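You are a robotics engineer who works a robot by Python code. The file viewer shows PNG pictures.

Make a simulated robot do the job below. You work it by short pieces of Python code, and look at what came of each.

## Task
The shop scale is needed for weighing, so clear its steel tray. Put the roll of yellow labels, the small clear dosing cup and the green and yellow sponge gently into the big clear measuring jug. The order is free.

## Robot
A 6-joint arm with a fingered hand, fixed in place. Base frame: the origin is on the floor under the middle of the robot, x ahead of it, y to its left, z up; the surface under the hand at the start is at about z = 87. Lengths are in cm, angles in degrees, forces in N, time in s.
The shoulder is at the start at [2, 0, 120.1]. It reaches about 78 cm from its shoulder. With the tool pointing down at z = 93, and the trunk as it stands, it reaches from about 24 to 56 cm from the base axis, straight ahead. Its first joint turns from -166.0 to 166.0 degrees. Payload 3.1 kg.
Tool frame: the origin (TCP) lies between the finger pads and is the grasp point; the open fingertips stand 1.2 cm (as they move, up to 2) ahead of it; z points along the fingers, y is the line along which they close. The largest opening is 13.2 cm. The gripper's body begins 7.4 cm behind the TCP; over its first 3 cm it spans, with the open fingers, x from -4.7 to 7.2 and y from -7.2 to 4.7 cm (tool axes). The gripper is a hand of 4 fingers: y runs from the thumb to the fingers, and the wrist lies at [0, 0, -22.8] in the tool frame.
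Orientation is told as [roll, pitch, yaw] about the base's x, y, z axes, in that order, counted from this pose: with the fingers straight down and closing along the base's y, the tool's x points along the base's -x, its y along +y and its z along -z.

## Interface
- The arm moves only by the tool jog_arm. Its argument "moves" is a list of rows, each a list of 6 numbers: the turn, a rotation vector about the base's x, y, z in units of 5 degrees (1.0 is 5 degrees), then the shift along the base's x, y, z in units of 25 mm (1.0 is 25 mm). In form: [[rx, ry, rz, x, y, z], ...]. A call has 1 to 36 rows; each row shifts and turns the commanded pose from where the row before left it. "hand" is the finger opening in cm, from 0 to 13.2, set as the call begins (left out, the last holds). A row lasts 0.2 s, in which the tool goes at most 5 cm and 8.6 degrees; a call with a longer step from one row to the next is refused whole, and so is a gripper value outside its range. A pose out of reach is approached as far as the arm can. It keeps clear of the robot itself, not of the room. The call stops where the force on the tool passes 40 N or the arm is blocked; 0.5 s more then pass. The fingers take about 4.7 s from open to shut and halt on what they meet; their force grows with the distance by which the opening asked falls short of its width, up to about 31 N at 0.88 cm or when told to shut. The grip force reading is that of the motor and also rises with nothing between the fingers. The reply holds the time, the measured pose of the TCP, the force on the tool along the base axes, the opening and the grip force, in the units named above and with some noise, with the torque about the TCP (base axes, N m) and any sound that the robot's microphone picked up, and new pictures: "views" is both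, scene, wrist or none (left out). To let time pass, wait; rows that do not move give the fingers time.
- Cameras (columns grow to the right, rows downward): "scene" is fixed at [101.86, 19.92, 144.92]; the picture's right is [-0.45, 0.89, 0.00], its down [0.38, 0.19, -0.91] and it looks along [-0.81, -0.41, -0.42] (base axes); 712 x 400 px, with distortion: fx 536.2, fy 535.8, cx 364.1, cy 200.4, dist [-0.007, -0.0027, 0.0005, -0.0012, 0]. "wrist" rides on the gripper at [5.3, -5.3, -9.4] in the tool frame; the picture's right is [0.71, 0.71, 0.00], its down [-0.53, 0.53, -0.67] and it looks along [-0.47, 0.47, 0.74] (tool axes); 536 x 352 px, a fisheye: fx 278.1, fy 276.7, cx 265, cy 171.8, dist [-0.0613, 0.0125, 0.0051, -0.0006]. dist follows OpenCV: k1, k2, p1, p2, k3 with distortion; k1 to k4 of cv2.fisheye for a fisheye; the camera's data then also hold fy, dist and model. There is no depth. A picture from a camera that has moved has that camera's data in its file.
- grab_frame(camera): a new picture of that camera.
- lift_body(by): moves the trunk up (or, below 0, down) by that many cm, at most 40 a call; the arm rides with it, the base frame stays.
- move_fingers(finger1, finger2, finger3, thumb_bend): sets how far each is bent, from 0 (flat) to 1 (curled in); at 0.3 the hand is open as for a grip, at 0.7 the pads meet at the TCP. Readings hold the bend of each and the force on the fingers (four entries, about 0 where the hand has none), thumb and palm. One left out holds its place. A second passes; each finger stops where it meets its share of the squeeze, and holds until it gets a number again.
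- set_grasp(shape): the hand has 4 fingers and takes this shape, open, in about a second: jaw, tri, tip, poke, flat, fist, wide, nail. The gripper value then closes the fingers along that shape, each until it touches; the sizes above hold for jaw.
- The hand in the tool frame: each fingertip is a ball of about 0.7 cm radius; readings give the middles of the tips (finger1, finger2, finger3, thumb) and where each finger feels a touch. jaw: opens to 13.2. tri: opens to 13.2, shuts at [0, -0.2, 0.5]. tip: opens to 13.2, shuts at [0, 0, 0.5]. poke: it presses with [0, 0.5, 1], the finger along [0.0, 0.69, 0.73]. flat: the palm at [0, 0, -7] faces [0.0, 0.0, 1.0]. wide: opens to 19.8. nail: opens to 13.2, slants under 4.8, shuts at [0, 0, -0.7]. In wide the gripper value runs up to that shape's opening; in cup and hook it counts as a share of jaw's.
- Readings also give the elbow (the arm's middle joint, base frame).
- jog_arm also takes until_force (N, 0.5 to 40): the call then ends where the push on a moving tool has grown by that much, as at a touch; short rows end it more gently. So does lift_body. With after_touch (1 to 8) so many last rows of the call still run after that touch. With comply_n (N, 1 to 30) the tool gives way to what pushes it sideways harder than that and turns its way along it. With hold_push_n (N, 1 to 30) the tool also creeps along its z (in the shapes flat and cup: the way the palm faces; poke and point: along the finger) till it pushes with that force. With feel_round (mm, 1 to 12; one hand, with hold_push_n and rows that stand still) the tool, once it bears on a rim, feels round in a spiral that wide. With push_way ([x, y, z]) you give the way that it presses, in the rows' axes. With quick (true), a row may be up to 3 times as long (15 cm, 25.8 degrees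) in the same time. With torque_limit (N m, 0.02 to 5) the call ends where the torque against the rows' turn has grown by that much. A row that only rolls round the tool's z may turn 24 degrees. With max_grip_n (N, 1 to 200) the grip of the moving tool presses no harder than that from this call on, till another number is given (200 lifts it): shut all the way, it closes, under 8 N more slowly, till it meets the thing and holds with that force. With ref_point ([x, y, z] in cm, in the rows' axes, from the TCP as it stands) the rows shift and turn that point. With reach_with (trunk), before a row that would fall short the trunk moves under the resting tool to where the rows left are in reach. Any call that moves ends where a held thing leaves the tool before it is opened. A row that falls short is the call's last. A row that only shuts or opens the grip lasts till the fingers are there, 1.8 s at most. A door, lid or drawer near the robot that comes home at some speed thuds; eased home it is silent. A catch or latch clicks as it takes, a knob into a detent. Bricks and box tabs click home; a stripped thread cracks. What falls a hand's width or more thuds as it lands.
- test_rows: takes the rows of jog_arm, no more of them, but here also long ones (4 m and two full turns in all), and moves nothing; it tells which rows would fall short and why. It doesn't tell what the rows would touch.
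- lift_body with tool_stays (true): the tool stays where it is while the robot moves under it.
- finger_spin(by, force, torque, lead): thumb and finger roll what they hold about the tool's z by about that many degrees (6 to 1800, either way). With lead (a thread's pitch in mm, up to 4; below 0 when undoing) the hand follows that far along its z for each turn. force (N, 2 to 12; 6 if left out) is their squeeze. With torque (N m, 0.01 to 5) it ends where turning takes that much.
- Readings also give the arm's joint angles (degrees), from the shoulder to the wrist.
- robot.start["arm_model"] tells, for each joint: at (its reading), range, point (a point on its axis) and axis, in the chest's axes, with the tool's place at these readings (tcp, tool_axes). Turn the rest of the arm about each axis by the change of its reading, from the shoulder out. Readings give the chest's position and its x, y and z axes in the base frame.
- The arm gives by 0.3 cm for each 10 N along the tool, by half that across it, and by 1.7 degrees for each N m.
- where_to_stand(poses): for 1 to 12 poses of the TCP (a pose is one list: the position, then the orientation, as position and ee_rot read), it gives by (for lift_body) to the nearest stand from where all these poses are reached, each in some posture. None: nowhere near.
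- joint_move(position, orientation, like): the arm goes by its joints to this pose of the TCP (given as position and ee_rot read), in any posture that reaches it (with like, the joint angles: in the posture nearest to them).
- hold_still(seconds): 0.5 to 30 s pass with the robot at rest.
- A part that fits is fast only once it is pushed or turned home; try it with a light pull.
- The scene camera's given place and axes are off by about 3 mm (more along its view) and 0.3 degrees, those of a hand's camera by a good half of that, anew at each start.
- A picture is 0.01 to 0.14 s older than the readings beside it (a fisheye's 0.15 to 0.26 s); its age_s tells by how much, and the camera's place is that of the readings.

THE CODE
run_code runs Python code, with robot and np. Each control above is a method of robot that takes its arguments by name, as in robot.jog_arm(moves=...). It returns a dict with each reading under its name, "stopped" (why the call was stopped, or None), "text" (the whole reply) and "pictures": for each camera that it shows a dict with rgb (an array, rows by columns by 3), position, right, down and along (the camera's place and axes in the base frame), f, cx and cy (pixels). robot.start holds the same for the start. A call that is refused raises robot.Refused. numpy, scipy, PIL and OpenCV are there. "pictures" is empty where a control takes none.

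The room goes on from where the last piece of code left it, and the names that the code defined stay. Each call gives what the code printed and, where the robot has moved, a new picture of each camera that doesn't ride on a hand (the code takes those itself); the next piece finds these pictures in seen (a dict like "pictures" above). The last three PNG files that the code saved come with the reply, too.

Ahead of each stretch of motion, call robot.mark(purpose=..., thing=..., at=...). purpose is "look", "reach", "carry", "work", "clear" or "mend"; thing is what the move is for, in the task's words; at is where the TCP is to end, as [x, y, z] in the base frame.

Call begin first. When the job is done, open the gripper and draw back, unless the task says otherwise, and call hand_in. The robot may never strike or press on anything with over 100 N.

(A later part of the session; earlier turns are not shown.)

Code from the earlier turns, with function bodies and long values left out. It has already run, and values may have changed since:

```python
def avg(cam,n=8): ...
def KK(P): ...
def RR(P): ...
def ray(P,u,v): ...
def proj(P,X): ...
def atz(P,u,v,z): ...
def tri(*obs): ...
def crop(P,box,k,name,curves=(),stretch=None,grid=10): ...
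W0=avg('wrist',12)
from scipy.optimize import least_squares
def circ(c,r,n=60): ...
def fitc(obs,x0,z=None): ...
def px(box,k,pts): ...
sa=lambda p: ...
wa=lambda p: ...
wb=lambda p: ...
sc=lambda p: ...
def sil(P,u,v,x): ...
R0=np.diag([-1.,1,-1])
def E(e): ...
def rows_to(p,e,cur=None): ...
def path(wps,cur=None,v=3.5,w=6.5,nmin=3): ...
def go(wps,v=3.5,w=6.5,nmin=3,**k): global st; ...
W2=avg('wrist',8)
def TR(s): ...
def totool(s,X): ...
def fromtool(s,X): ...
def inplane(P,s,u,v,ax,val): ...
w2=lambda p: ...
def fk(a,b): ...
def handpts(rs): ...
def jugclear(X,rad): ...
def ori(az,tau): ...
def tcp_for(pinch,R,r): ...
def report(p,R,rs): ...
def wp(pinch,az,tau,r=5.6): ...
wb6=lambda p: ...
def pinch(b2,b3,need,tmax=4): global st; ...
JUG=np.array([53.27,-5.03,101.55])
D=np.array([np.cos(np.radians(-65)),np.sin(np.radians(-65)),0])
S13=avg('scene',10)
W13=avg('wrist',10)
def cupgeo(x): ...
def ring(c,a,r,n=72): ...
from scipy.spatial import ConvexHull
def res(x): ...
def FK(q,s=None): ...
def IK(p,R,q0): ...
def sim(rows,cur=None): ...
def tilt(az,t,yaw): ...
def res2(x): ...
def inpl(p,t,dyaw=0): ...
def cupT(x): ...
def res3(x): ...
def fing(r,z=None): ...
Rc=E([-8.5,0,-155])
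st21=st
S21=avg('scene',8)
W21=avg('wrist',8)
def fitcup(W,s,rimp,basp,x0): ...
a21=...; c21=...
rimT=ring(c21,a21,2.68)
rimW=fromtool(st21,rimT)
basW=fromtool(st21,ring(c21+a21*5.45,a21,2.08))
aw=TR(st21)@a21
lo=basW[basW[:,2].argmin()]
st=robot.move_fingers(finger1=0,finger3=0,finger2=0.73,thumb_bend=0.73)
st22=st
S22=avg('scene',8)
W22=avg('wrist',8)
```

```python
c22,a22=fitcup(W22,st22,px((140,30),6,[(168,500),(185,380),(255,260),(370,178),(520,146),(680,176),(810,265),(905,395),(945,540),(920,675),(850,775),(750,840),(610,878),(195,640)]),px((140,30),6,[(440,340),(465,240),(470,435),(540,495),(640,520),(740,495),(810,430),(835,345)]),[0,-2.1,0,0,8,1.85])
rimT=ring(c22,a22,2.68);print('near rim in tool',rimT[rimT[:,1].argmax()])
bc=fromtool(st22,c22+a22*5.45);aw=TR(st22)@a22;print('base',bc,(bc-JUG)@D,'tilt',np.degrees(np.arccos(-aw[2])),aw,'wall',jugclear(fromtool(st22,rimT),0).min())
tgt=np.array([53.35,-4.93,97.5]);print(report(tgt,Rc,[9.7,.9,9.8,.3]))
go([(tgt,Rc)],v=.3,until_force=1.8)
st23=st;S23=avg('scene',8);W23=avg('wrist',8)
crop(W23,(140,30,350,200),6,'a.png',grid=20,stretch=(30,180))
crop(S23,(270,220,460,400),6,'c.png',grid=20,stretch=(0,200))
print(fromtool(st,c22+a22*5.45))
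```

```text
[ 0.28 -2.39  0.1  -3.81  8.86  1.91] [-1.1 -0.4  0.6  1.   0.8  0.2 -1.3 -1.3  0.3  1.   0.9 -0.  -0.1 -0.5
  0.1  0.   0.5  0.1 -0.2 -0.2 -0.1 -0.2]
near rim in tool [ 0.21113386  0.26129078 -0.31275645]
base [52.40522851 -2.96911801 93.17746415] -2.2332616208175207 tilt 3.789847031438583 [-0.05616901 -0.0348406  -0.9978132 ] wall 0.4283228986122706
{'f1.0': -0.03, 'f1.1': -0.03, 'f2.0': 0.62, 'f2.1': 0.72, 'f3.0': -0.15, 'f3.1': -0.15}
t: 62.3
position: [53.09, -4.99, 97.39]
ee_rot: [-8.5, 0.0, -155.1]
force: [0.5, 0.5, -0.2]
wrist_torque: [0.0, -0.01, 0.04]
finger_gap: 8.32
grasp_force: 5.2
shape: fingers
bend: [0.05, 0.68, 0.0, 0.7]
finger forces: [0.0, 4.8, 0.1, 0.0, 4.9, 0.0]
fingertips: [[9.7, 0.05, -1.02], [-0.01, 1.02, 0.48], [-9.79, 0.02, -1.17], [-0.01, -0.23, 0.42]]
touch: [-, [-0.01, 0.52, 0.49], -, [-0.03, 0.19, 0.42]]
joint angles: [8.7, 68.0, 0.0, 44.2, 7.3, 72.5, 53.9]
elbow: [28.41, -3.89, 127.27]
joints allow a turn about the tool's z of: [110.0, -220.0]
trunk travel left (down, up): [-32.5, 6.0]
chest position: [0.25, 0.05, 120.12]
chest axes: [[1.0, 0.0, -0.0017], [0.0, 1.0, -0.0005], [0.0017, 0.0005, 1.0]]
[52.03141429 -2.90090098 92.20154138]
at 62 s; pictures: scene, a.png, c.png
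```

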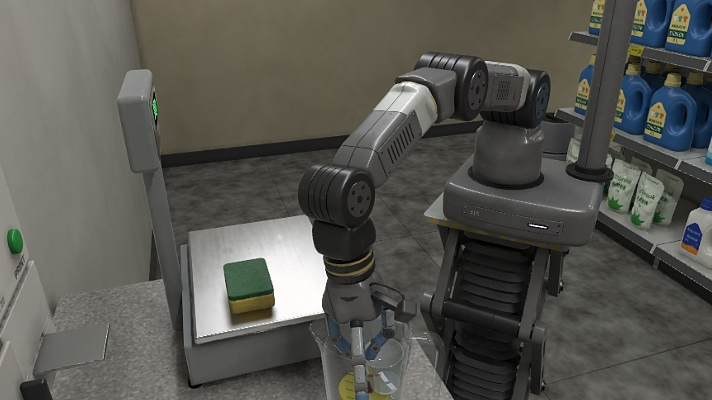

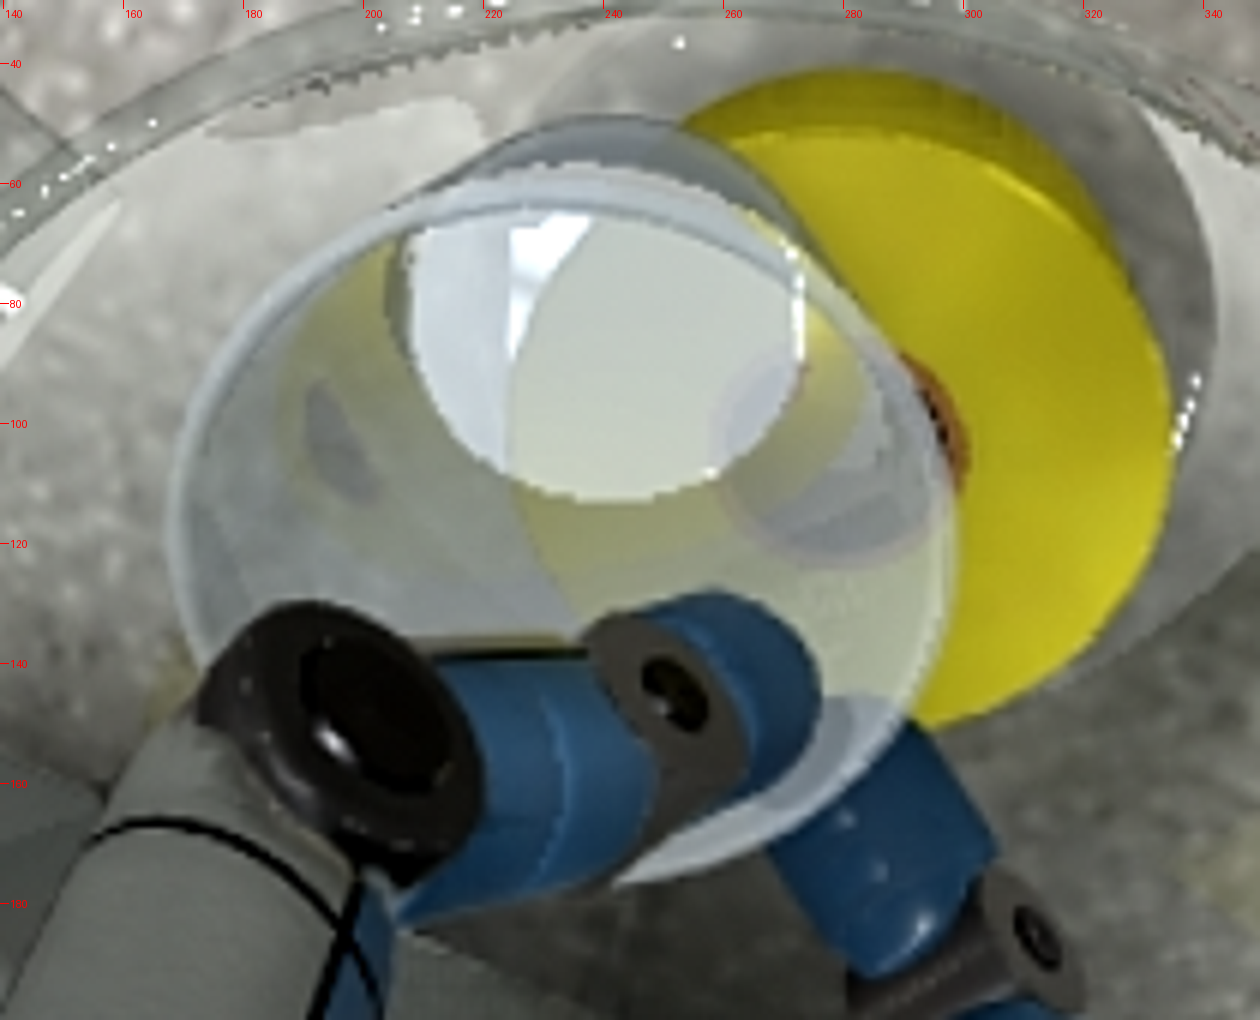

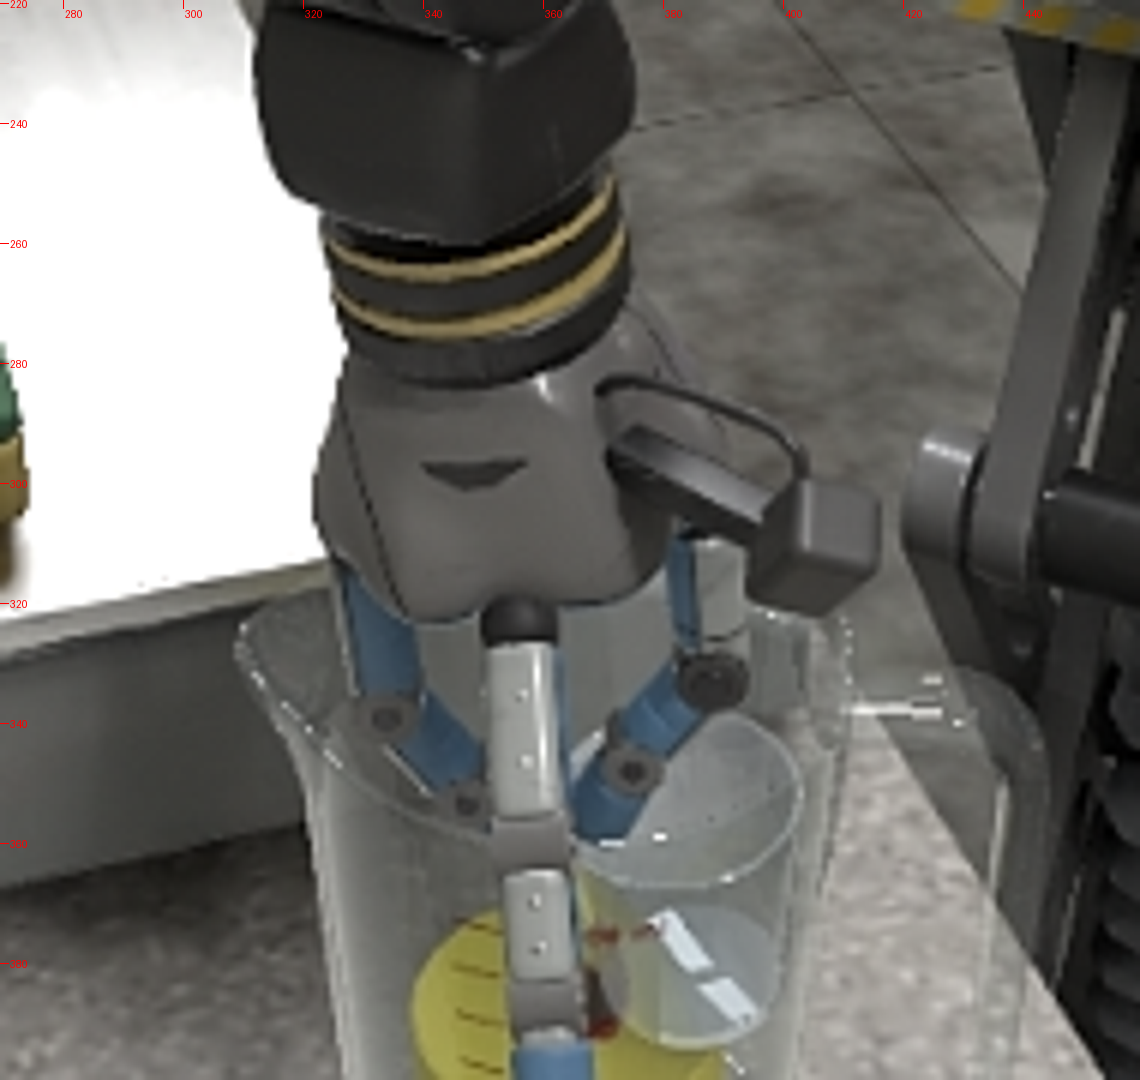

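```python
robot.mark(purpose='clear',thing='small clear dosing cup',at=[53.1,-5.0,105])
st=robot.move_fingers(finger2=0.665,thumb_bend=0.675);print(st['text'])
st24=st;S24=avg('scene',8);W24=avg('wrist',8)
crop(W24,(140,30,350,200),6,'a.png',grid=20,stretch=(30,180))
crop(S24,(270,220,460,400),6,'c.png',grid=20,stretch=(0,200))
```

```text
t: 63.1
position: [53.11, -5.0, 97.43]
ee_rot: [-8.4, 0.0, -155.1]
force: [0.3, -0.4, 0.3]
mean force: [-0.2, -0.1, -0.18]
wrist_torque: [0.03, 0.01, 0.0]
finger_gap: 8.37
grasp_force: 0.1
shape: fingers
bend: [0.05, 0.66, 0.0, 0.67]
finger forces: [0.0, 0.0, 0.0, 0.1, 0.1, 0.1]
fingertips: [[9.7, 0.05, -1.02], [0.03, 1.35, 0.48], [-9.79, 0.02, -1.17], [0.05, -0.95, 0.36]]
joint angles: [8.7, 68.0, 0.0, 44.2, 7.3, 72.5, 53.9]
elbow: [28.41, -3.89, 127.27]
trunk travel left (down, up): [-32.5, 6.0]
chest position: [0.24, 0.05, 120.13]
chest axes: [[1.0, 0.0, -0.0016], [0.0, 1.0, -0.0005], [0.0016, 0.0005, 1.0]]
at 63 s; pictures: scene, a.png, c.png
```

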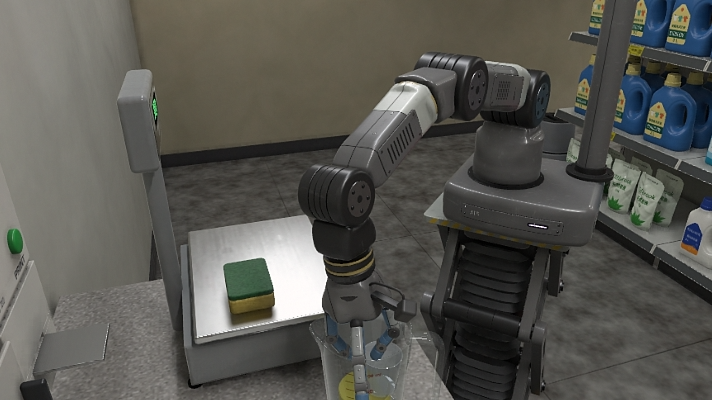

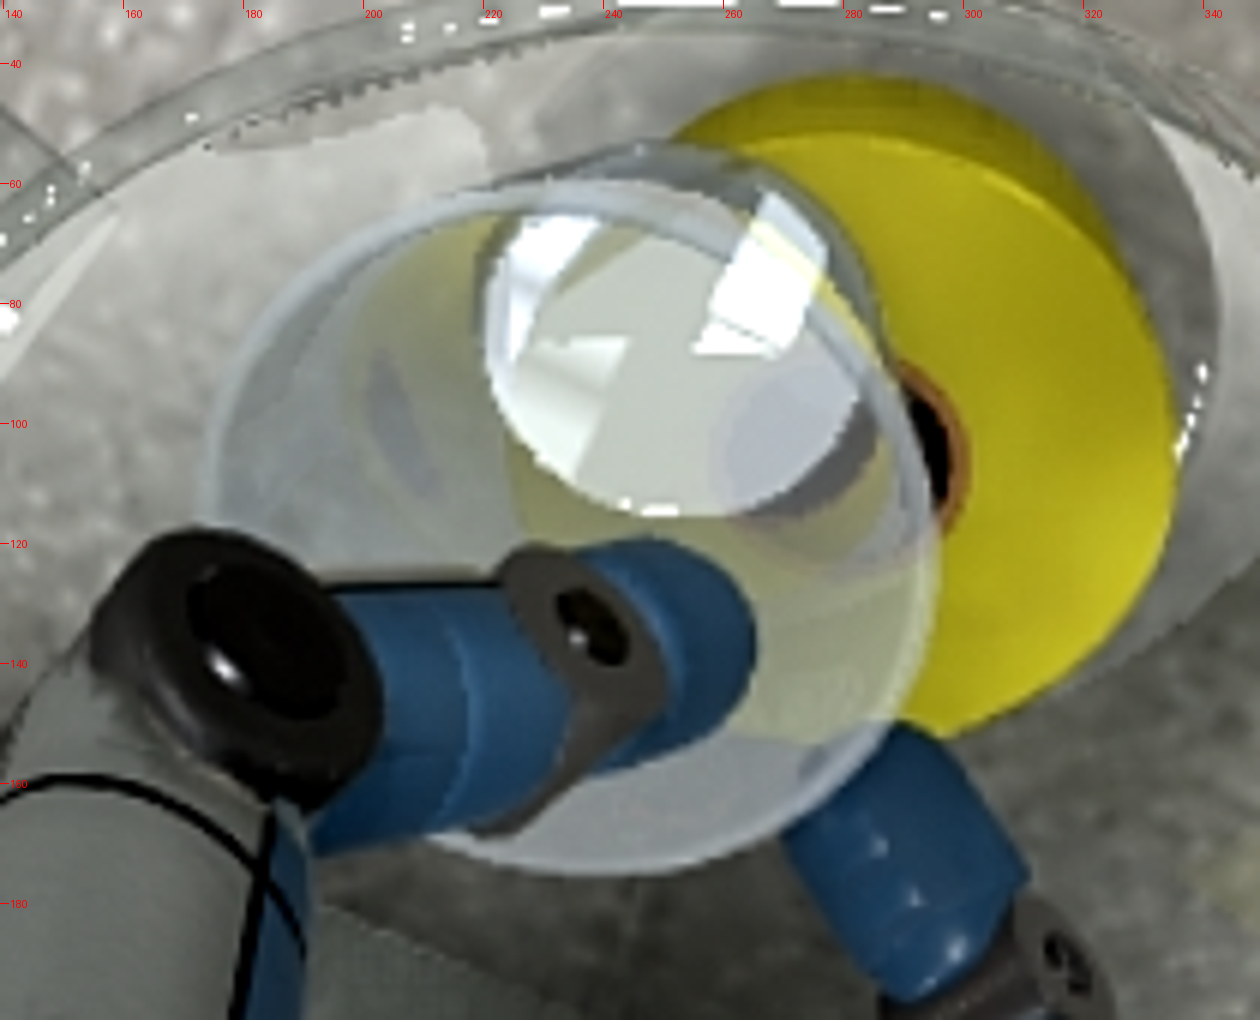

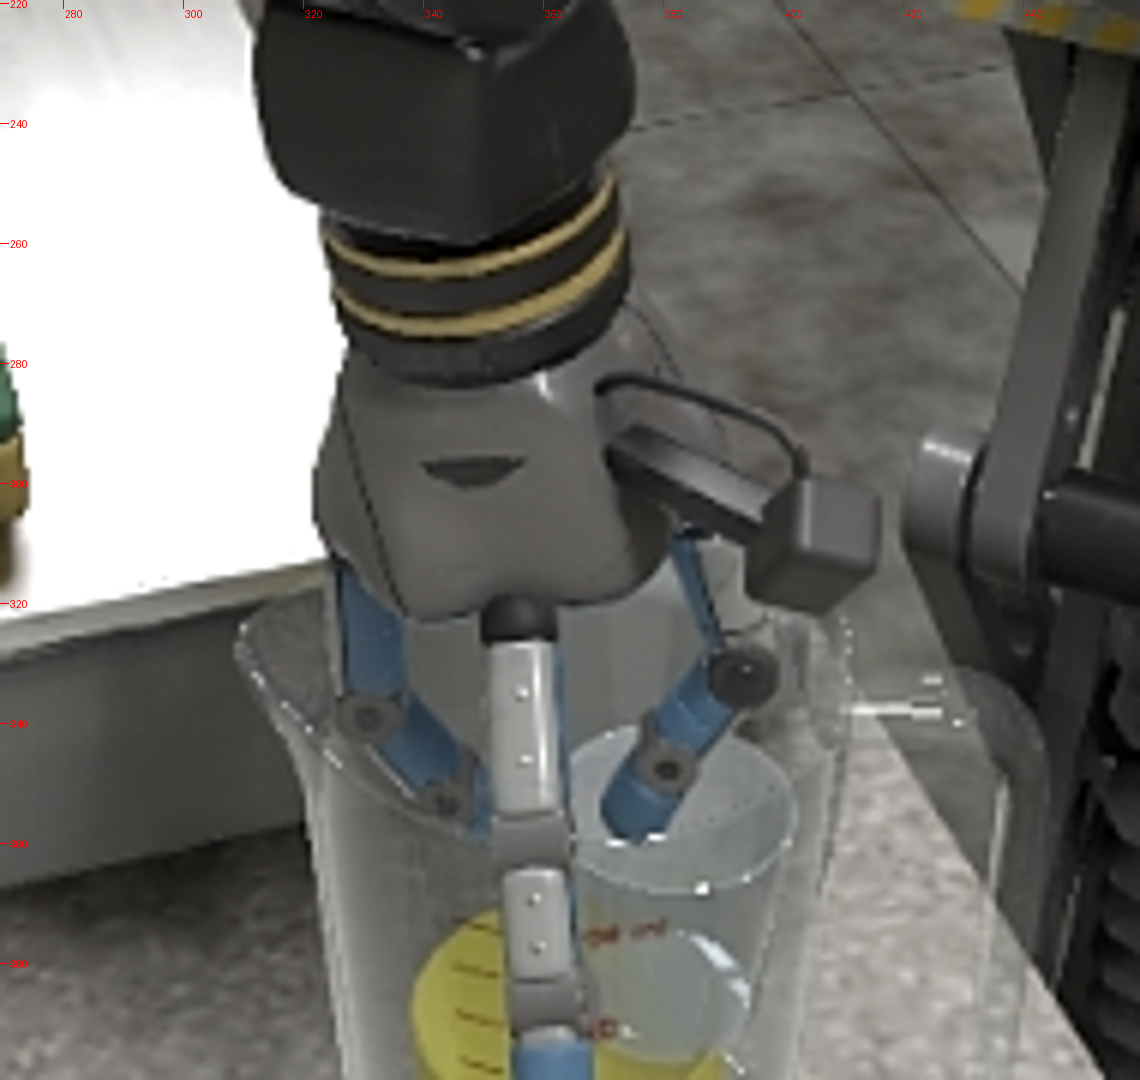

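```python
c24,a24=fitcup(W24,st24,px((140,30),6,[(198,490),(222,370),(300,260),(420,195),(560,178),(700,208),(820,295),(905,410),(940,560),(912,690),(835,795),(730,857),(600,879),(440,848)]),px((140,30),6,[(484,330),(505,235),(515,435),(585,495),(675,520),(770,500),(840,435)]),[0,-2.1,0,0,8,1.85])
print('cup rim centre',fromtool(st24,c24),(fromtool(st24,c24)-JUG)@D,'base',fromtool(st24,c24+a24*5.45))
def sponge_pts(x,rz=0.25):
    cx,cy,az,Lh,Wh,z0,z1,rc=x[:8];out=[]
    for sx,sy,a0 in [(1,1,0),(-1,1,90),(-1,-1,180),(1,-1,270)]:
        for t in np.radians(a0+np.linspace(0,90,7)):
            for z,dr in [(z0,rz),(z0+rz*.3,rz*.3),(z0+rz,0),(z1-rz,0),(z1-rz*.3,rz*.3),(z1,rz)]:
                out.append([sx*(Lh-rc)+(rc-dr)*np.cos(t),sy*(Wh-rc)+(rc-dr)*np.sin(t),z])
    return np.array(out)@E([0,0,az]).as_matrix().T+[cx,cy,0]
obsS=[(W13,px((130,0),4,[(1140,280),(1000,260),(885,246),(855,260),(841,300),(826,420),(812,530),(840,605),(852,631),(880,641),(1080,643)]),.07,False),
(W2,px((190,20),4,[(545,712),(560,750),(572,850),(580,975),(565,992),(470,1004),(380,1012),(362,995),(330,920)]),.1,False),
(W0,wa([(385,738),(545,731),(566,750),(606,965),(583,1034),(420,1037),(400,1015),(341,800)]),.2,False),
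(S13,px((200,190),8,[(184,612),(200,590),(350,562),(500,541),(522,555),(560,690),(592,810),(601,915),(580,940),(430,968),(280,994),(247,978),(222,860)]),.15,True)]
def res4(x):
    X=sponge_pts(x);out=[]
    for P,pts,k,o in obsS:
        eq=ConvexHull(proj(P,X)+(x[8:10] if o else 0)).equations;out+=[k*(eq[:,:2]@p+eq[:,2]).max() for p in pts]
    return out+[(x[8]-1.5)*.1,x[9]*.1,(x[5]-97.35)*.5]
r=least_squares(res4,[49.5,-26.7,45,4.8,3.25,97.4,100.5,.7,1.5,0]);print(r.x.round(2),np.round(r.fun,2));SP=r.x
crop(S13,(200,230,300,330),9,'c.png',curves=[sponge_pts(SP)])
crop(W13,(300,20,536,200),5,'a.png',curves=[sponge_pts(SP)])
```

```text
[ 0.16 -2.21  0.2  -0.56 10.2   1.91] [-1.1 -0.4  0.4  0.2  0.2  0.7 -0.5 -0.4 -0.3 -0.1  0.3  0.4  0.3  0.3
 -0.5  0.7  0.1 -0.1  0.1  0.  -0.4]
cup rim centre [52.31869381 -2.92353987 97.55204713] -2.3111405885827017 base [52.34310972 -3.10078733 92.10498487]
[ 49.5  -26.77  44.95   4.65   3.24  97.49 100.91   0.66   2.26   0.45] [ 0.06  0.05 -0.   -0.05  0.   -0.03  0.01 -0.01  0.04  0.06  0.06  0.12
  0.11  0.   -0.03  0.01 -0.05 -0.16 -0.07 -0.09  0.02 -0.06 -0.11 -0.12
  0.07  0.12  0.09  0.05  0.04 -0.03 -0.01 -0.03 -0.01 -0.05  0.02  0.02
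  0.03  0.01 -0.03 -0.12 -0.01  0.08  0.05  0.07]
at 63 s; pictures: c.png, a.png
```

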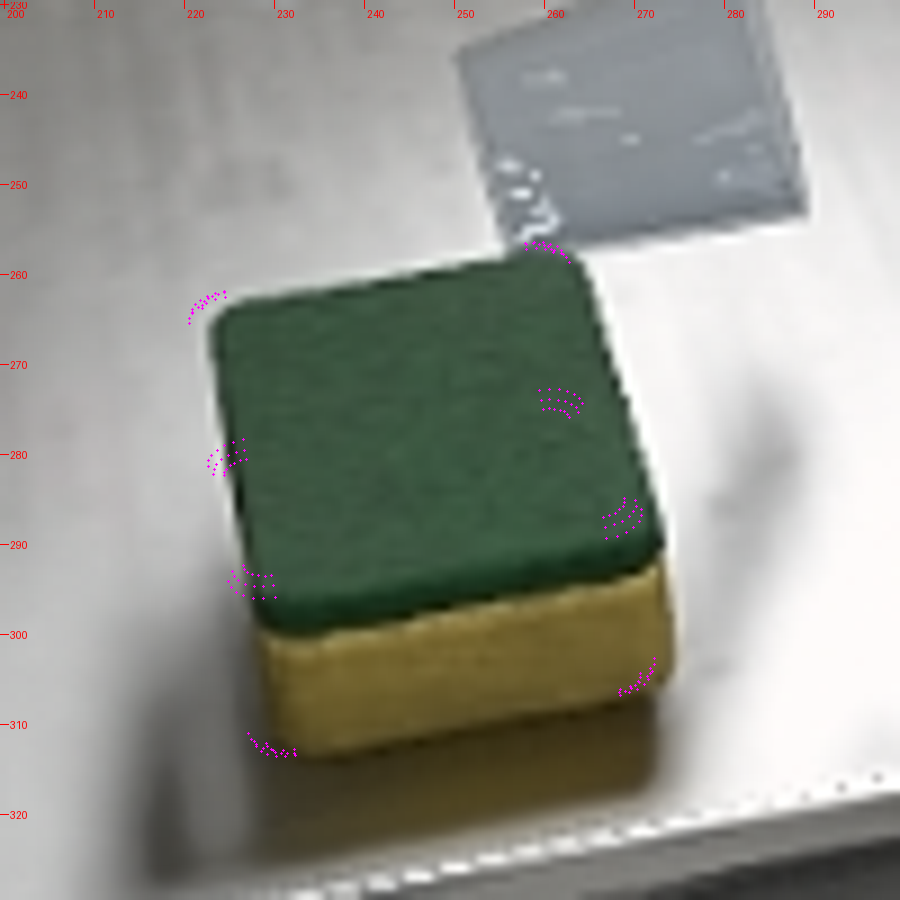

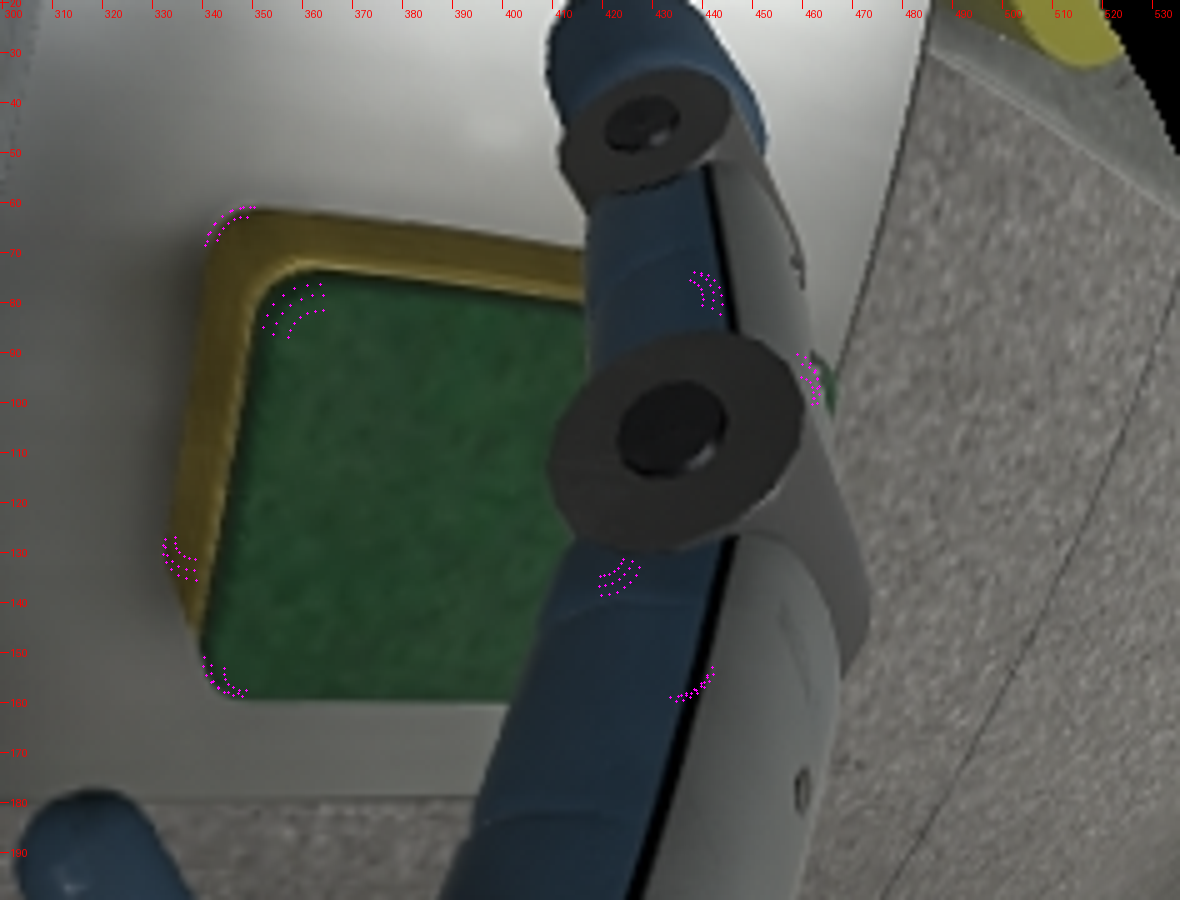

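```python
AX=np.array([.7071,.7071,0]);SC=np.array([49.55,-26.72,99.07])
SPN=SC-3.1*AX+[0,0,.2]
ps,Rs_=wp(SPN,-135,68,5.35);print(ps)
up1=dict(st);up1['position']=list(np.array(st['position'])+[-.1,0,7])
q,e=IK(np.array(up1['position']),Rc,np.array(st['joint angles']));up1['joint angles']=q;print(q,e)
wps_s=[wp([51,-15,107],-118,22,5.35),wp([47,-25,106],-130,50,5.35),wp(SPN-1.5*AX+[0,0,3],-135,68,5.35)]
rows=path(wps_s,cur=up1,v=3,w=6)
spP=sponge_pts([49.55,-26.72,45,4.75,3.25,97.45,100.75,.66])
def boxd(X):
    Y=(X-SC)@E([0,0,45]).as_matrix();return np.linalg.norm(np.maximum(np.abs(Y)-[4.75,3.25,1.65],0),axis=1)
for p_,R_,q,e in sim(rows,up1):
    H,rad,lab=handpts([8.3,6.4,6.4,8.3]);X=H@(R_.as_matrix()@R0).T+p_;J=FK(q)[2]
    print(p_.round(1),q.round(0),round(e,2),'jug',jugclear(X,rad).min().round(1),'sp',(boxd(X)-rad).min().round(1),'disp',((89.8-(X[:,0]-X[:,1]))/1.414-rad).min().round(1),'wrist',J[5].round(1))
q,e=IK(ps,Rs_,q);X=H@(Rs_.as_matrix()@R0).T+ps;print(q.round(0),e,(boxd(X)-rad).min(),(X[:,2]-rad).min())
for zp in (100.4,99.8):
    pq,Rq=wp(np.r_[JUG[:2],zp]+2.4*D,-65,-18,5.35);print(pq,IK(pq,Rq,np.array(st['joint angles']))[0].round(0),report(pq,Rq,[8.3,5.35,5.35,8.3]),report(pq,Rq,[8.3,5.8,5.8,8.3]))
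print(robot.test_rows(moves=[[0,0,0,-.04,0,2.8]]+rows)['text'])
```

```text
[ 47.9798042  -28.2901958  102.99482808]
[ 8.81315084e+00  6.19240612e+01 -2.83352043e-17  4.17750597e+01
  7.18362320e+00  8.10677979e+01  5.47796674e+01] 0.00044653577591311053
[ 53.   -5.6 105. ] [10. 60. -0. 44.  8. 80. 54.] 0.0 jug 1.4 sp 10.6 disp 15.0 wrist [ 53.9  -9.1 127.5]
[ 53.   -6.4 105.7] [12. 58. -0. 46. 10. 78. 53.] 0.0 jug 2.3 sp 10.0 disp 14.5 wrist [ 53.3 -10.4 128.1]
[ 52.9  -7.5 106.6] [14. 56. -0. 49. 12. 77. 51.] 0.0 jug 3.5 sp 9.4 disp 13.9 wrist [ 52.4 -12.1 128.9]
[ 52.8  -8.9 107.7] [16. 54. -0. 51. 15. 75. 49.] 0.0 jug 4.7 sp 8.7 disp 13.0 wrist [ 51.2 -14.4 129.7]
[ 52.7 -10.6 108.6] [20. 52. -0. 54. 19. 74. 46.] 0.0 jug 5.8 sp 8.0 disp 12.0 wrist [ 49.8 -17.3 130.2]
[ 52.5 -12.7 109. ] [24. 51. -0. 56. 25. 72. 42.] 0.0 jug 6.7 sp 6.9 disp 10.8 wrist [ 48.  -20.7 129.9]
[ 51.8 -15.2 109.1] [29. 51. -0. 59. 31. 71. 36.] 0.0 jug 8.0 sp 5.6 disp 9.8 wrist [ 45.7 -24.5 129. ]
[ 50.7 -17.8 109.2] [35. 51. -0. 61. 38. 72. 31.] 0.0 jug 9.8 sp 4.8 disp 8.9 wrist [ 43.  -28.6 127.7]
[ 49.5 -20.4 109.2] [40. 53. -0. 61. 44. 74. 26.] 0.0 jug 11.7 sp 4.4 disp 8.1 wrist [ 40.2 -32.4 126.2]
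[ 48.5 -22.7 109.3] [45. 56. -0. 59. 49. 78. 22.] 0.0 jug 13.3 sp 4.1 disp 7.0 wrist [ 37.8 -35.7 124.6]
[ 48.  -24.6 109.1] [49. 59. -0. 56. 54. 81. 20.] 0.0 jug 14.7 sp 3.7 disp 5.9 wrist [ 36.  -38.4 122.8]
[ 47.6 -26.1 108.4] [51. 63. -0. 53. 57. 83. 18.] 0.0 jug 15.5 sp 2.9 disp 4.9 wrist [ 34.6 -40.4 120.6]
[ 47.3 -27.3 107.7] [53. 68. -0. 49. 60. 86. 17.] 0.0 jug 16.1 sp 2.0 disp 4.2 wrist [ 33.6 -41.9 118.6]
[ 47.1 -28.2 107. ] [54. 71. -0. 45. 62. 87. 17.] 0.0 jug 16.5 sp 1.3 disp 3.7 wrist [ 32.9 -42.9 116.9]
[ 47.  -28.8 106.4] [55. 74. -0. 42. 64. 89. 17.] 0.0 jug 16.9 sp 1.0 disp 3.3 wrist [ 32.4 -43.7 115.6]
[ 46.9 -29.4 106. ] [56. 77. -0. 38. 66. 90. 18.] 0.0 jug 17.2 sp 0.9 disp 3.0 wrist [ 32.  -44.3 114.5]
[54. 81. -0. 37. 66. 88. 16.] 0.00013644775862207783 0.5652198891297332 97.89382511410784
[52.6880137  -3.78192636 99.78259491] [ -3.  52.  -0.  74. -22.  50.  37.] {'f2.1': 0.42, 'f2.2': 0.25, 'f3.1': 0.42, 'f3.2': 0.25} {'f2.1': 0.35, 'f2.2': -0.04, 'f3.1': 0.35, 'f3.2': -0.04}
[52.6880137  -3.78192636 99.18259491] [ -3.  53.  -0.  74. -22.  49.  37.] {'f2.1': 0.14, 'f2.2': 0.14, 'f3.1': 0.14, 'f3.2': 0.14} {'f2.1': -0.05, 'f2.2': -0.11, 'f3.1': -0.05, 'f3.2': -0.11}
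every row is in reach
fingertips at the last pose, as now bent (base frame): [[53.0, -33.1, 112.8], [47.8, -29.9, 104.9], [39.6, -27.0, 100.0], [47.0, -28.4, 106.5]]
at 63 s; pictures: scene
```

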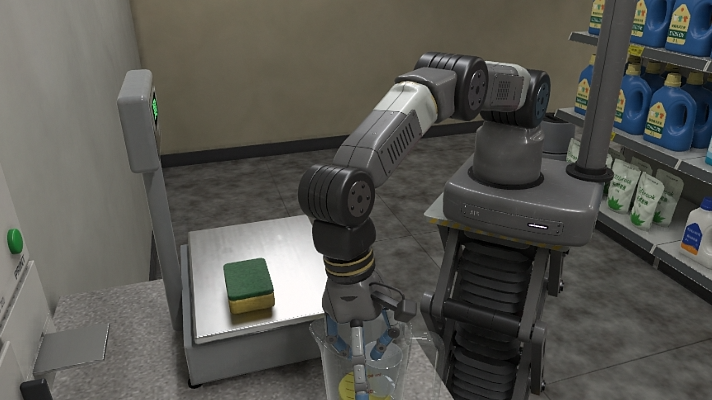

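```python
go([(np.array(st['position'])+[-.05,0,7],Rc)],v=1.8)
robot.mark(purpose='reach',thing='green and yellow sponge',at=ps.round(2).tolist())
st=robot.move_fingers(finger1=0.2,finger2=0.355,finger3=0.355,thumb_bend=0.2);print(st['bend'])
stJ=st;WJ=avg('wrist',2);SJ=avg('scene',2)
go(wps_s,v=3,w=6)
print(fromtool(st,st['fingertips']).round(2))
st25=st;S25=avg('scene',8);W25=avg('wrist',8)
crop(W25,(0,0,536,352),2,'a.png',grid=50,curves=[spP])
crop(WJ,(160,0,420,200),4,'b.png',grid=50)
crop(S25,(120,100,460,400),3,'c.png',grid=20)
```

```text
t: 64.8
position: [53.28, -4.89, 104.55]
ee_rot: [-8.7, 0.1, -155.1]
force: [0.2, 0.5, 0.0]
wrist_torque: [0.05, -0.03, -0.01]
finger_gap: 8.38
grasp_force: 0.1
shape: fingers
bend: [0.05, 0.66, 0.0, 0.67]
finger forces: [0.0, 0.0, 0.0, 0.1, 0.1, 0.0]
fingertips: [[9.7, 0.05, -1.02], [0.03, 1.35, 0.48], [-9.79, 0.02, -1.17], [-0.01, -1.17, 0.57]]
joint angles: [8.8, 62.7, 0.0, 39.6, 7.4, 82.4, 55.0]
elbow: [27.82, -3.87, 129.99]
joints allow a turn about the tool's z of: [110.0, -220.0]
trunk travel left (down, up): [-32.5, 6.0]
chest position: [0.23, 0.06, 120.12]
chest axes: [[1.0, 0.0, -0.0015], [0.0, 1.0, -0.0006], [0.0015, 0.0006, 1.0]]
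[0.2, 0.53, 0.24, 0.56]
t: 70.4
position: [46.79, -29.41, 106.12]
ee_rot: [-59.6, 41.2, 156.1]
force: [0.8, -0.8, 0.4]
wrist_torque: [-0.03, -0.01, -0.01]
finger_gap: 10.22
grasp_force: 0.0
shape: fingers
bend: [0.2, 0.35, 0.35, 0.25]
finger forces: [0.1, 0.1, 0.0, 0.0, 0.1, 0.1]
fingertips: [[8.27, 0.03, -0.09], [-0.04, 6.49, 0.46], [-6.37, 0.02, 0.46], [0.0, -8.24, -0.02]]
joint angles: [56.0, 76.7, 0.0, 38.3, 65.3, 90.0, 17.3]
elbow: [17.6, -22.6, 123.19]
joints allow a turn about the tool's z of: [150.0, -190.0]
trunk travel left (down, up): [-32.5, 6.0]
chest position: [0.1, -0.08, 119.98]
chest axes: [[1.0, 0.0, -0.0011], [0.0, 1.0, 0.0005], [0.0011, -0.0005, 1.0]]
[[ 52.43 -32.01 111.58]
 [ 49.1  -33.59 101.71]
 [ 42.72 -27.18 101.74]
 [ 44.19 -23.71 111.48]]
at 70 s; pictures: scene, a.png, b.png, c.png
```

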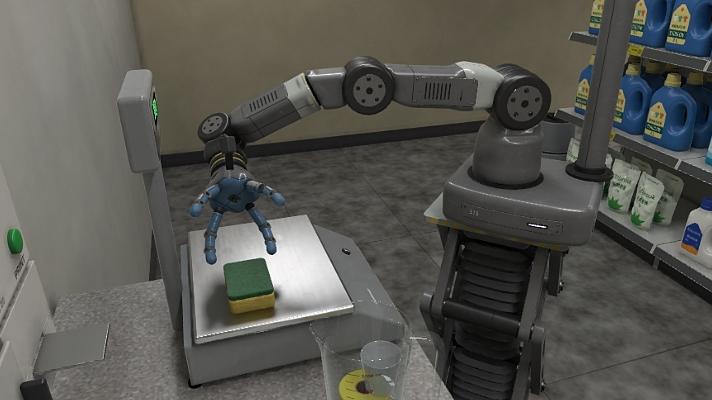

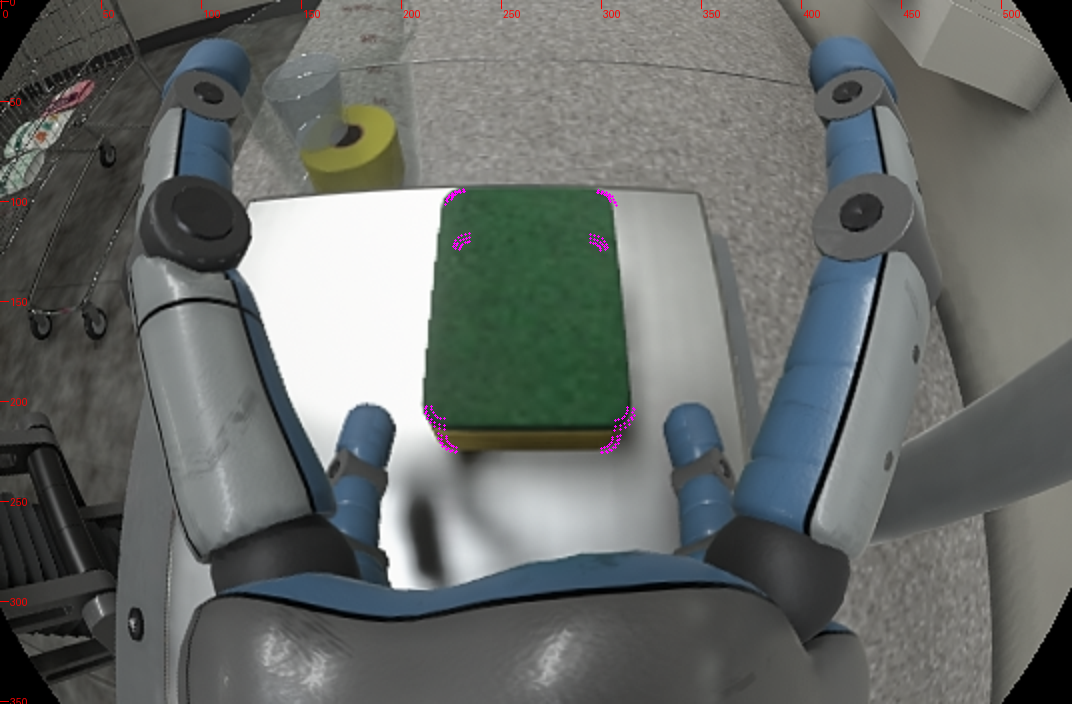

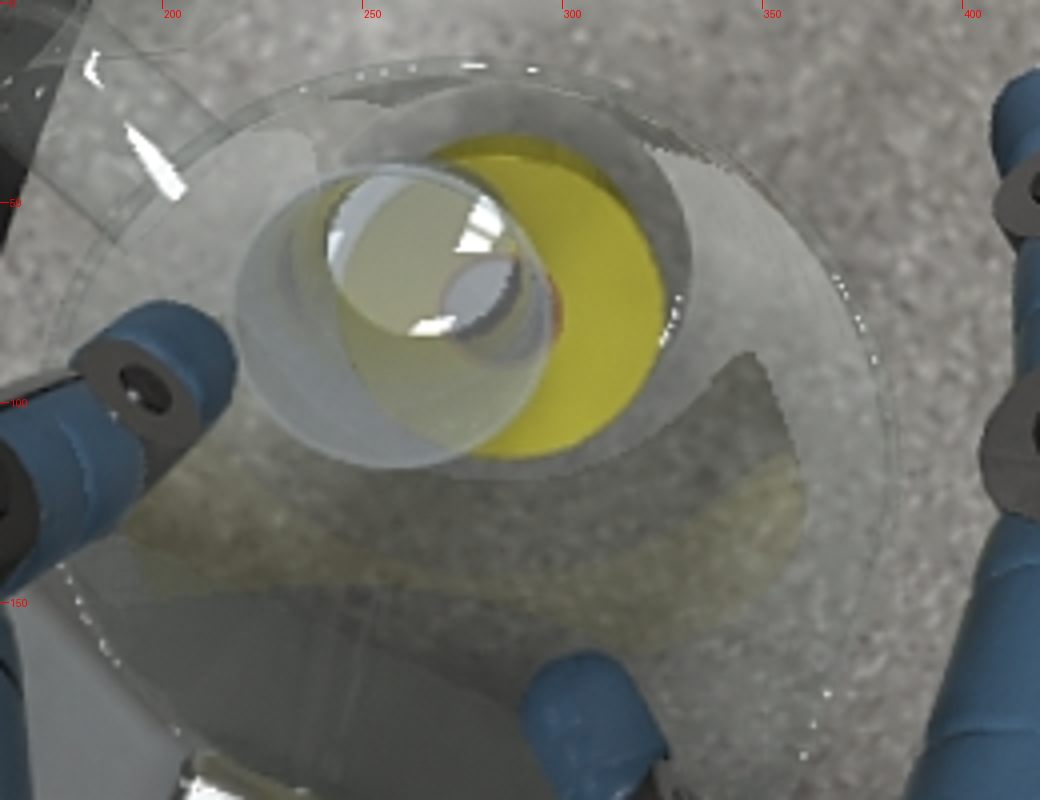

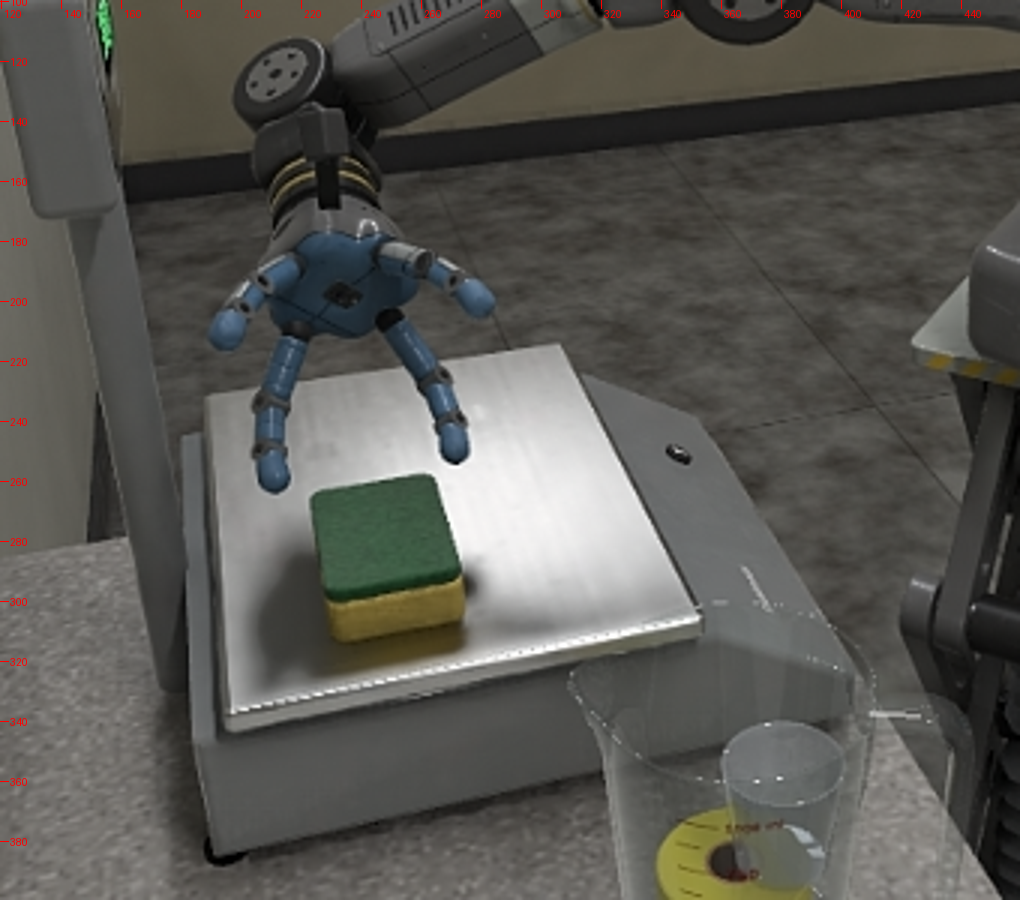

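```python
SPN=SC-3.1*AX+[-.05,.05,.15]
ps,Rs_=wp(SPN,-135,68,5.3)
go([(ps,Rs_)],v=1.1,max_grip_n=10)
print(fromtool(st,st['fingertips']).round(2))
pinch(0.47,0.47,3.5,tmax=3)
print(fromtool(st,st['fingertips']).round(2))
st26=st;S26=avg('scene',6);W26=avg('wrist',6)
crop(W26,(130,60,400,300),4,'a.png',grid=50,curves=[spP])
crop(S26,(180,190,330,340),6,'c.png',grid=20)
```

```text
t: 71.8
position: [48.09, -28.36, 102.8]
ee_rot: [-60.6, 41.0, 155.0]
force: [-0.2, -0.2, -0.2]
wrist_torque: [0.03, 0.02, 0.02]
finger_gap: 10.22
grasp_force: 0.0
shape: fingers
bend: [0.2, 0.35, 0.35, 0.25]
finger forces: [0.1, 0.0, 0.1, 0.0, 0.0, 0.0]
fingertips: [[8.27, 0.03, -0.09], [-0.04, 6.49, 0.46], [-6.37, 0.02, 0.46], [0.0, -8.24, -0.02]]
joint angles: [54.4, 80.8, 0.0, 37.4, 66.7, 87.4, 15.6]
elbow: [17.95, -22.33, 121.08]
joints allow a turn about the tool's z of: [150.0, -180.0]
trunk travel left (down, up): [-32.5, 6.0]
chest position: [0.1, -0.08, 119.98]
chest axes: [[1.0, 0.0, -0.0011], [0.0, 1.0, 0.0005], [0.0011, -0.0005, 1.0]]
[[ 53.7  -31.08 108.24]
 [ 50.38 -32.5   98.34]
 [ 44.04 -26.04  98.44]
 [ 45.52 -22.72 108.23]]
[0.2, 0.42, 0.43, 0.31] [0.1, 0.0, 0.0, 0.1, 0.1, 0.1]
[0.2, 0.43, 0.43, 0.31] [0.1, 0.1, 0.0, 0.0, 0.1, 0.1]
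[0.2, 0.43, 0.44, 0.31] [0.1, 0.1, 0.0, 0.1, 0.0, 0.0]
[0.2, 0.43, 0.44, 0.31] [0.1, 0.0, 0.1, 0.1, 0.0, 0.0]
[0.2, 0.43, 0.44, 0.31] [0.0, 0.1, 0.0, 0.1, 0.0, 0.0]
[0.2, 0.43, 0.44, 0.31] [0.0, 0.1, 0.1, 0.0, 0.1, 0.1]
[0.2, 0.43, 0.44, 0.31] [0.0, 0.1, 0.0, 0.0, 0.1, 0.1]
t: 76.1
position: [48.11, -28.36, 102.8]
ee_rot: [-60.6, 41.0, 155.0]
force: [-0.2, 0.4, -0.6]
mean force: [-0.32, 0.05, 0.01]
wrist_torque: [0.0, -0.02, 0.04]
finger_gap: 10.21
grasp_force: 0.0
shape: fingers
bend: [0.2, 0.43, 0.44, 0.31]
finger forces: [0.0, 0.1, 0.0, 0.0, 0.1, 0.1]
fingertips: [[8.27, 0.03, -0.09], [-0.05, 5.09, 0.68], [-4.95, 0.02, 0.61], [0.0, -8.24, -0.02]]
joint angles: [54.4, 80.8, 0.0, 37.4, 66.7, 87.4, 15.6]
elbow: [17.95, -22.33, 121.08]
trunk travel left (down, up): [-32.5, 6.0]
chest position: [0.1, -0.08, 119.98]
chest axes: [[1.0, 0.0, -0.0011], [0.0, 1.0, 0.0005], [0.0011, -0.0005, 1.0]]
[[ 53.72 -31.08 108.24]
 [ 50.11 -31.39  99.17]
 [ 45.13 -26.4   99.31]
 [ 45.54 -22.72 108.23]]
at 76 s; pictures: scene, a.png, c.png
```

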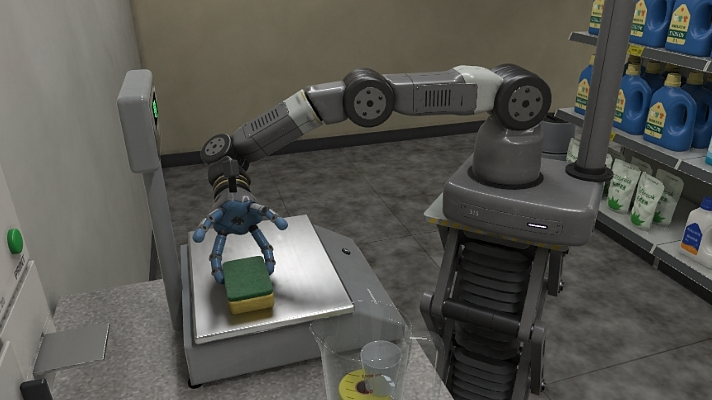

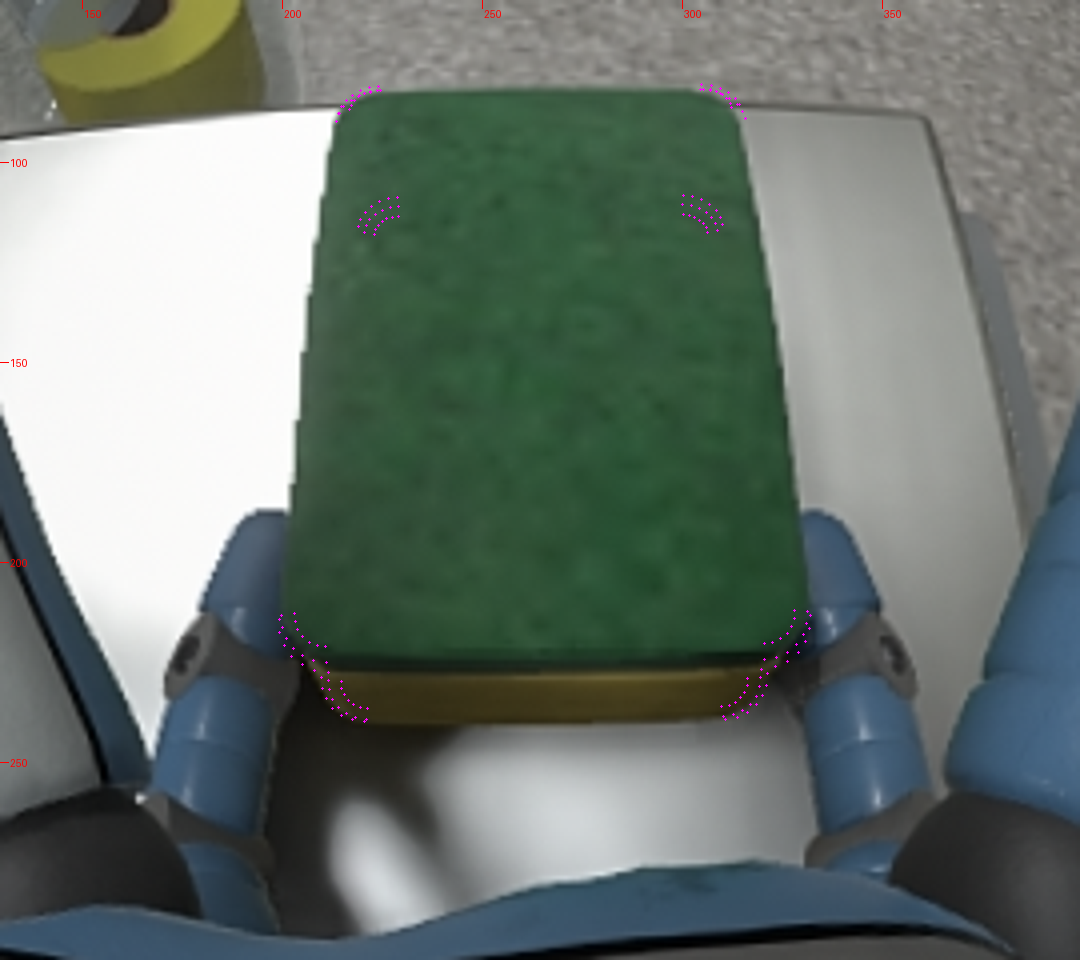

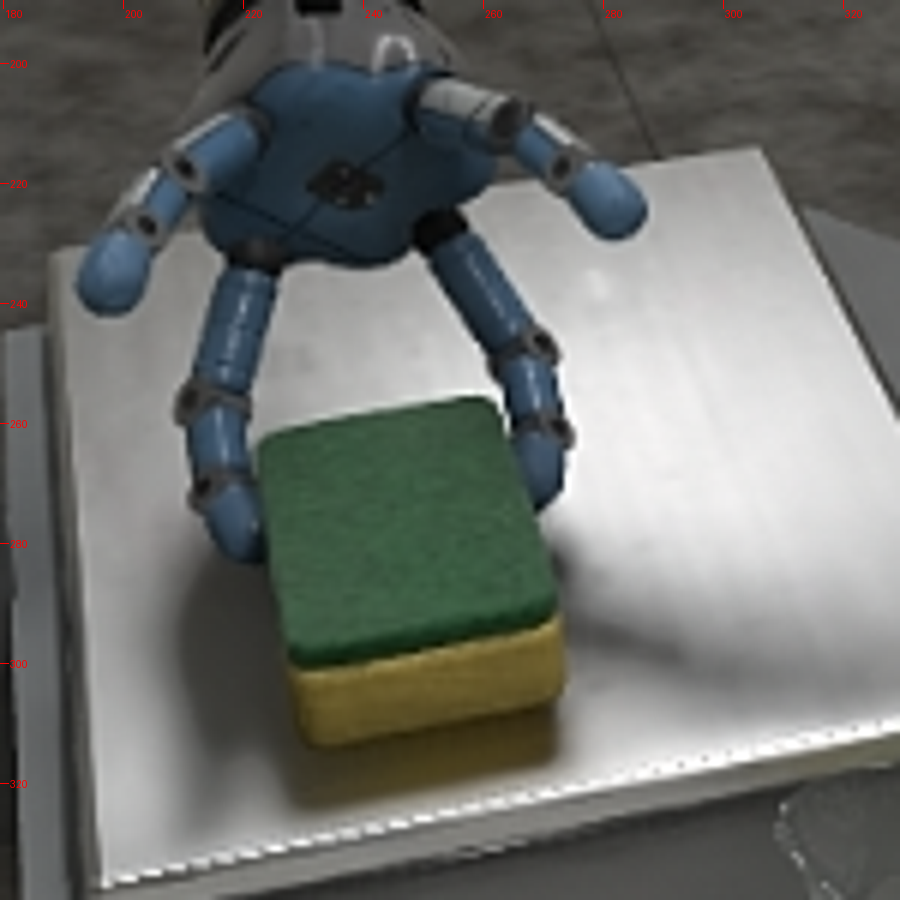

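```python
pq,Rq=wp(np.r_[JUG[:2],99.9]+2.4*D,-65,-18,5.0)
robot.mark(purpose='carry',thing='green and yellow sponge',at=pq.round(2).tolist())
go([(np.array(st['position'])+[0,0,2.0],Rs_)],v=.7)
st27=st;S27=avg('scene',6);W27=avg('wrist',6)
crop(W27,(130,60,400,300),4,'a.png',grid=50,curves=[fromtool(st,totool(st26,spP))])
crop(S27,(180,190,330,340),6,'c.png',grid=20)
```

```text
t: 77.3
position: [48.04, -28.17, 104.71]
ee_rot: [-60.5, 41.0, 155.5]
force: [0.5, 0.4, -1.1]
wrist_torque: [-0.03, -0.01, 0.0]
finger_gap: 10.21
grasp_force: 0.0
shape: fingers
bend: [0.2, 0.43, 0.44, 0.31]
finger forces: [0.1, 0.0, 0.1, 0.0, 0.1, 0.1]
fingertips: [[8.27, 0.03, -0.09], [-0.05, 5.09, 0.68], [-4.95, 0.02, 0.61], [0.0, -8.24, -0.02]]
joint angles: [54.3, 77.4, 0.0, 40.2, 66.5, 87.9, 16.1]
elbow: [18.06, -22.39, 122.66]
joints allow a turn about the tool's z of: [150.0, -180.0]
trunk travel left (down, up): [-32.5, 6.0]
chest position: [0.1, -0.07, 119.98]
chest axes: [[1.0, 0.0, -0.001], [0.0, 1.0, 0.0004], [0.001, -0.0004, 1.0]]
at 77 s; pictures: scene, a.png, c.png
```

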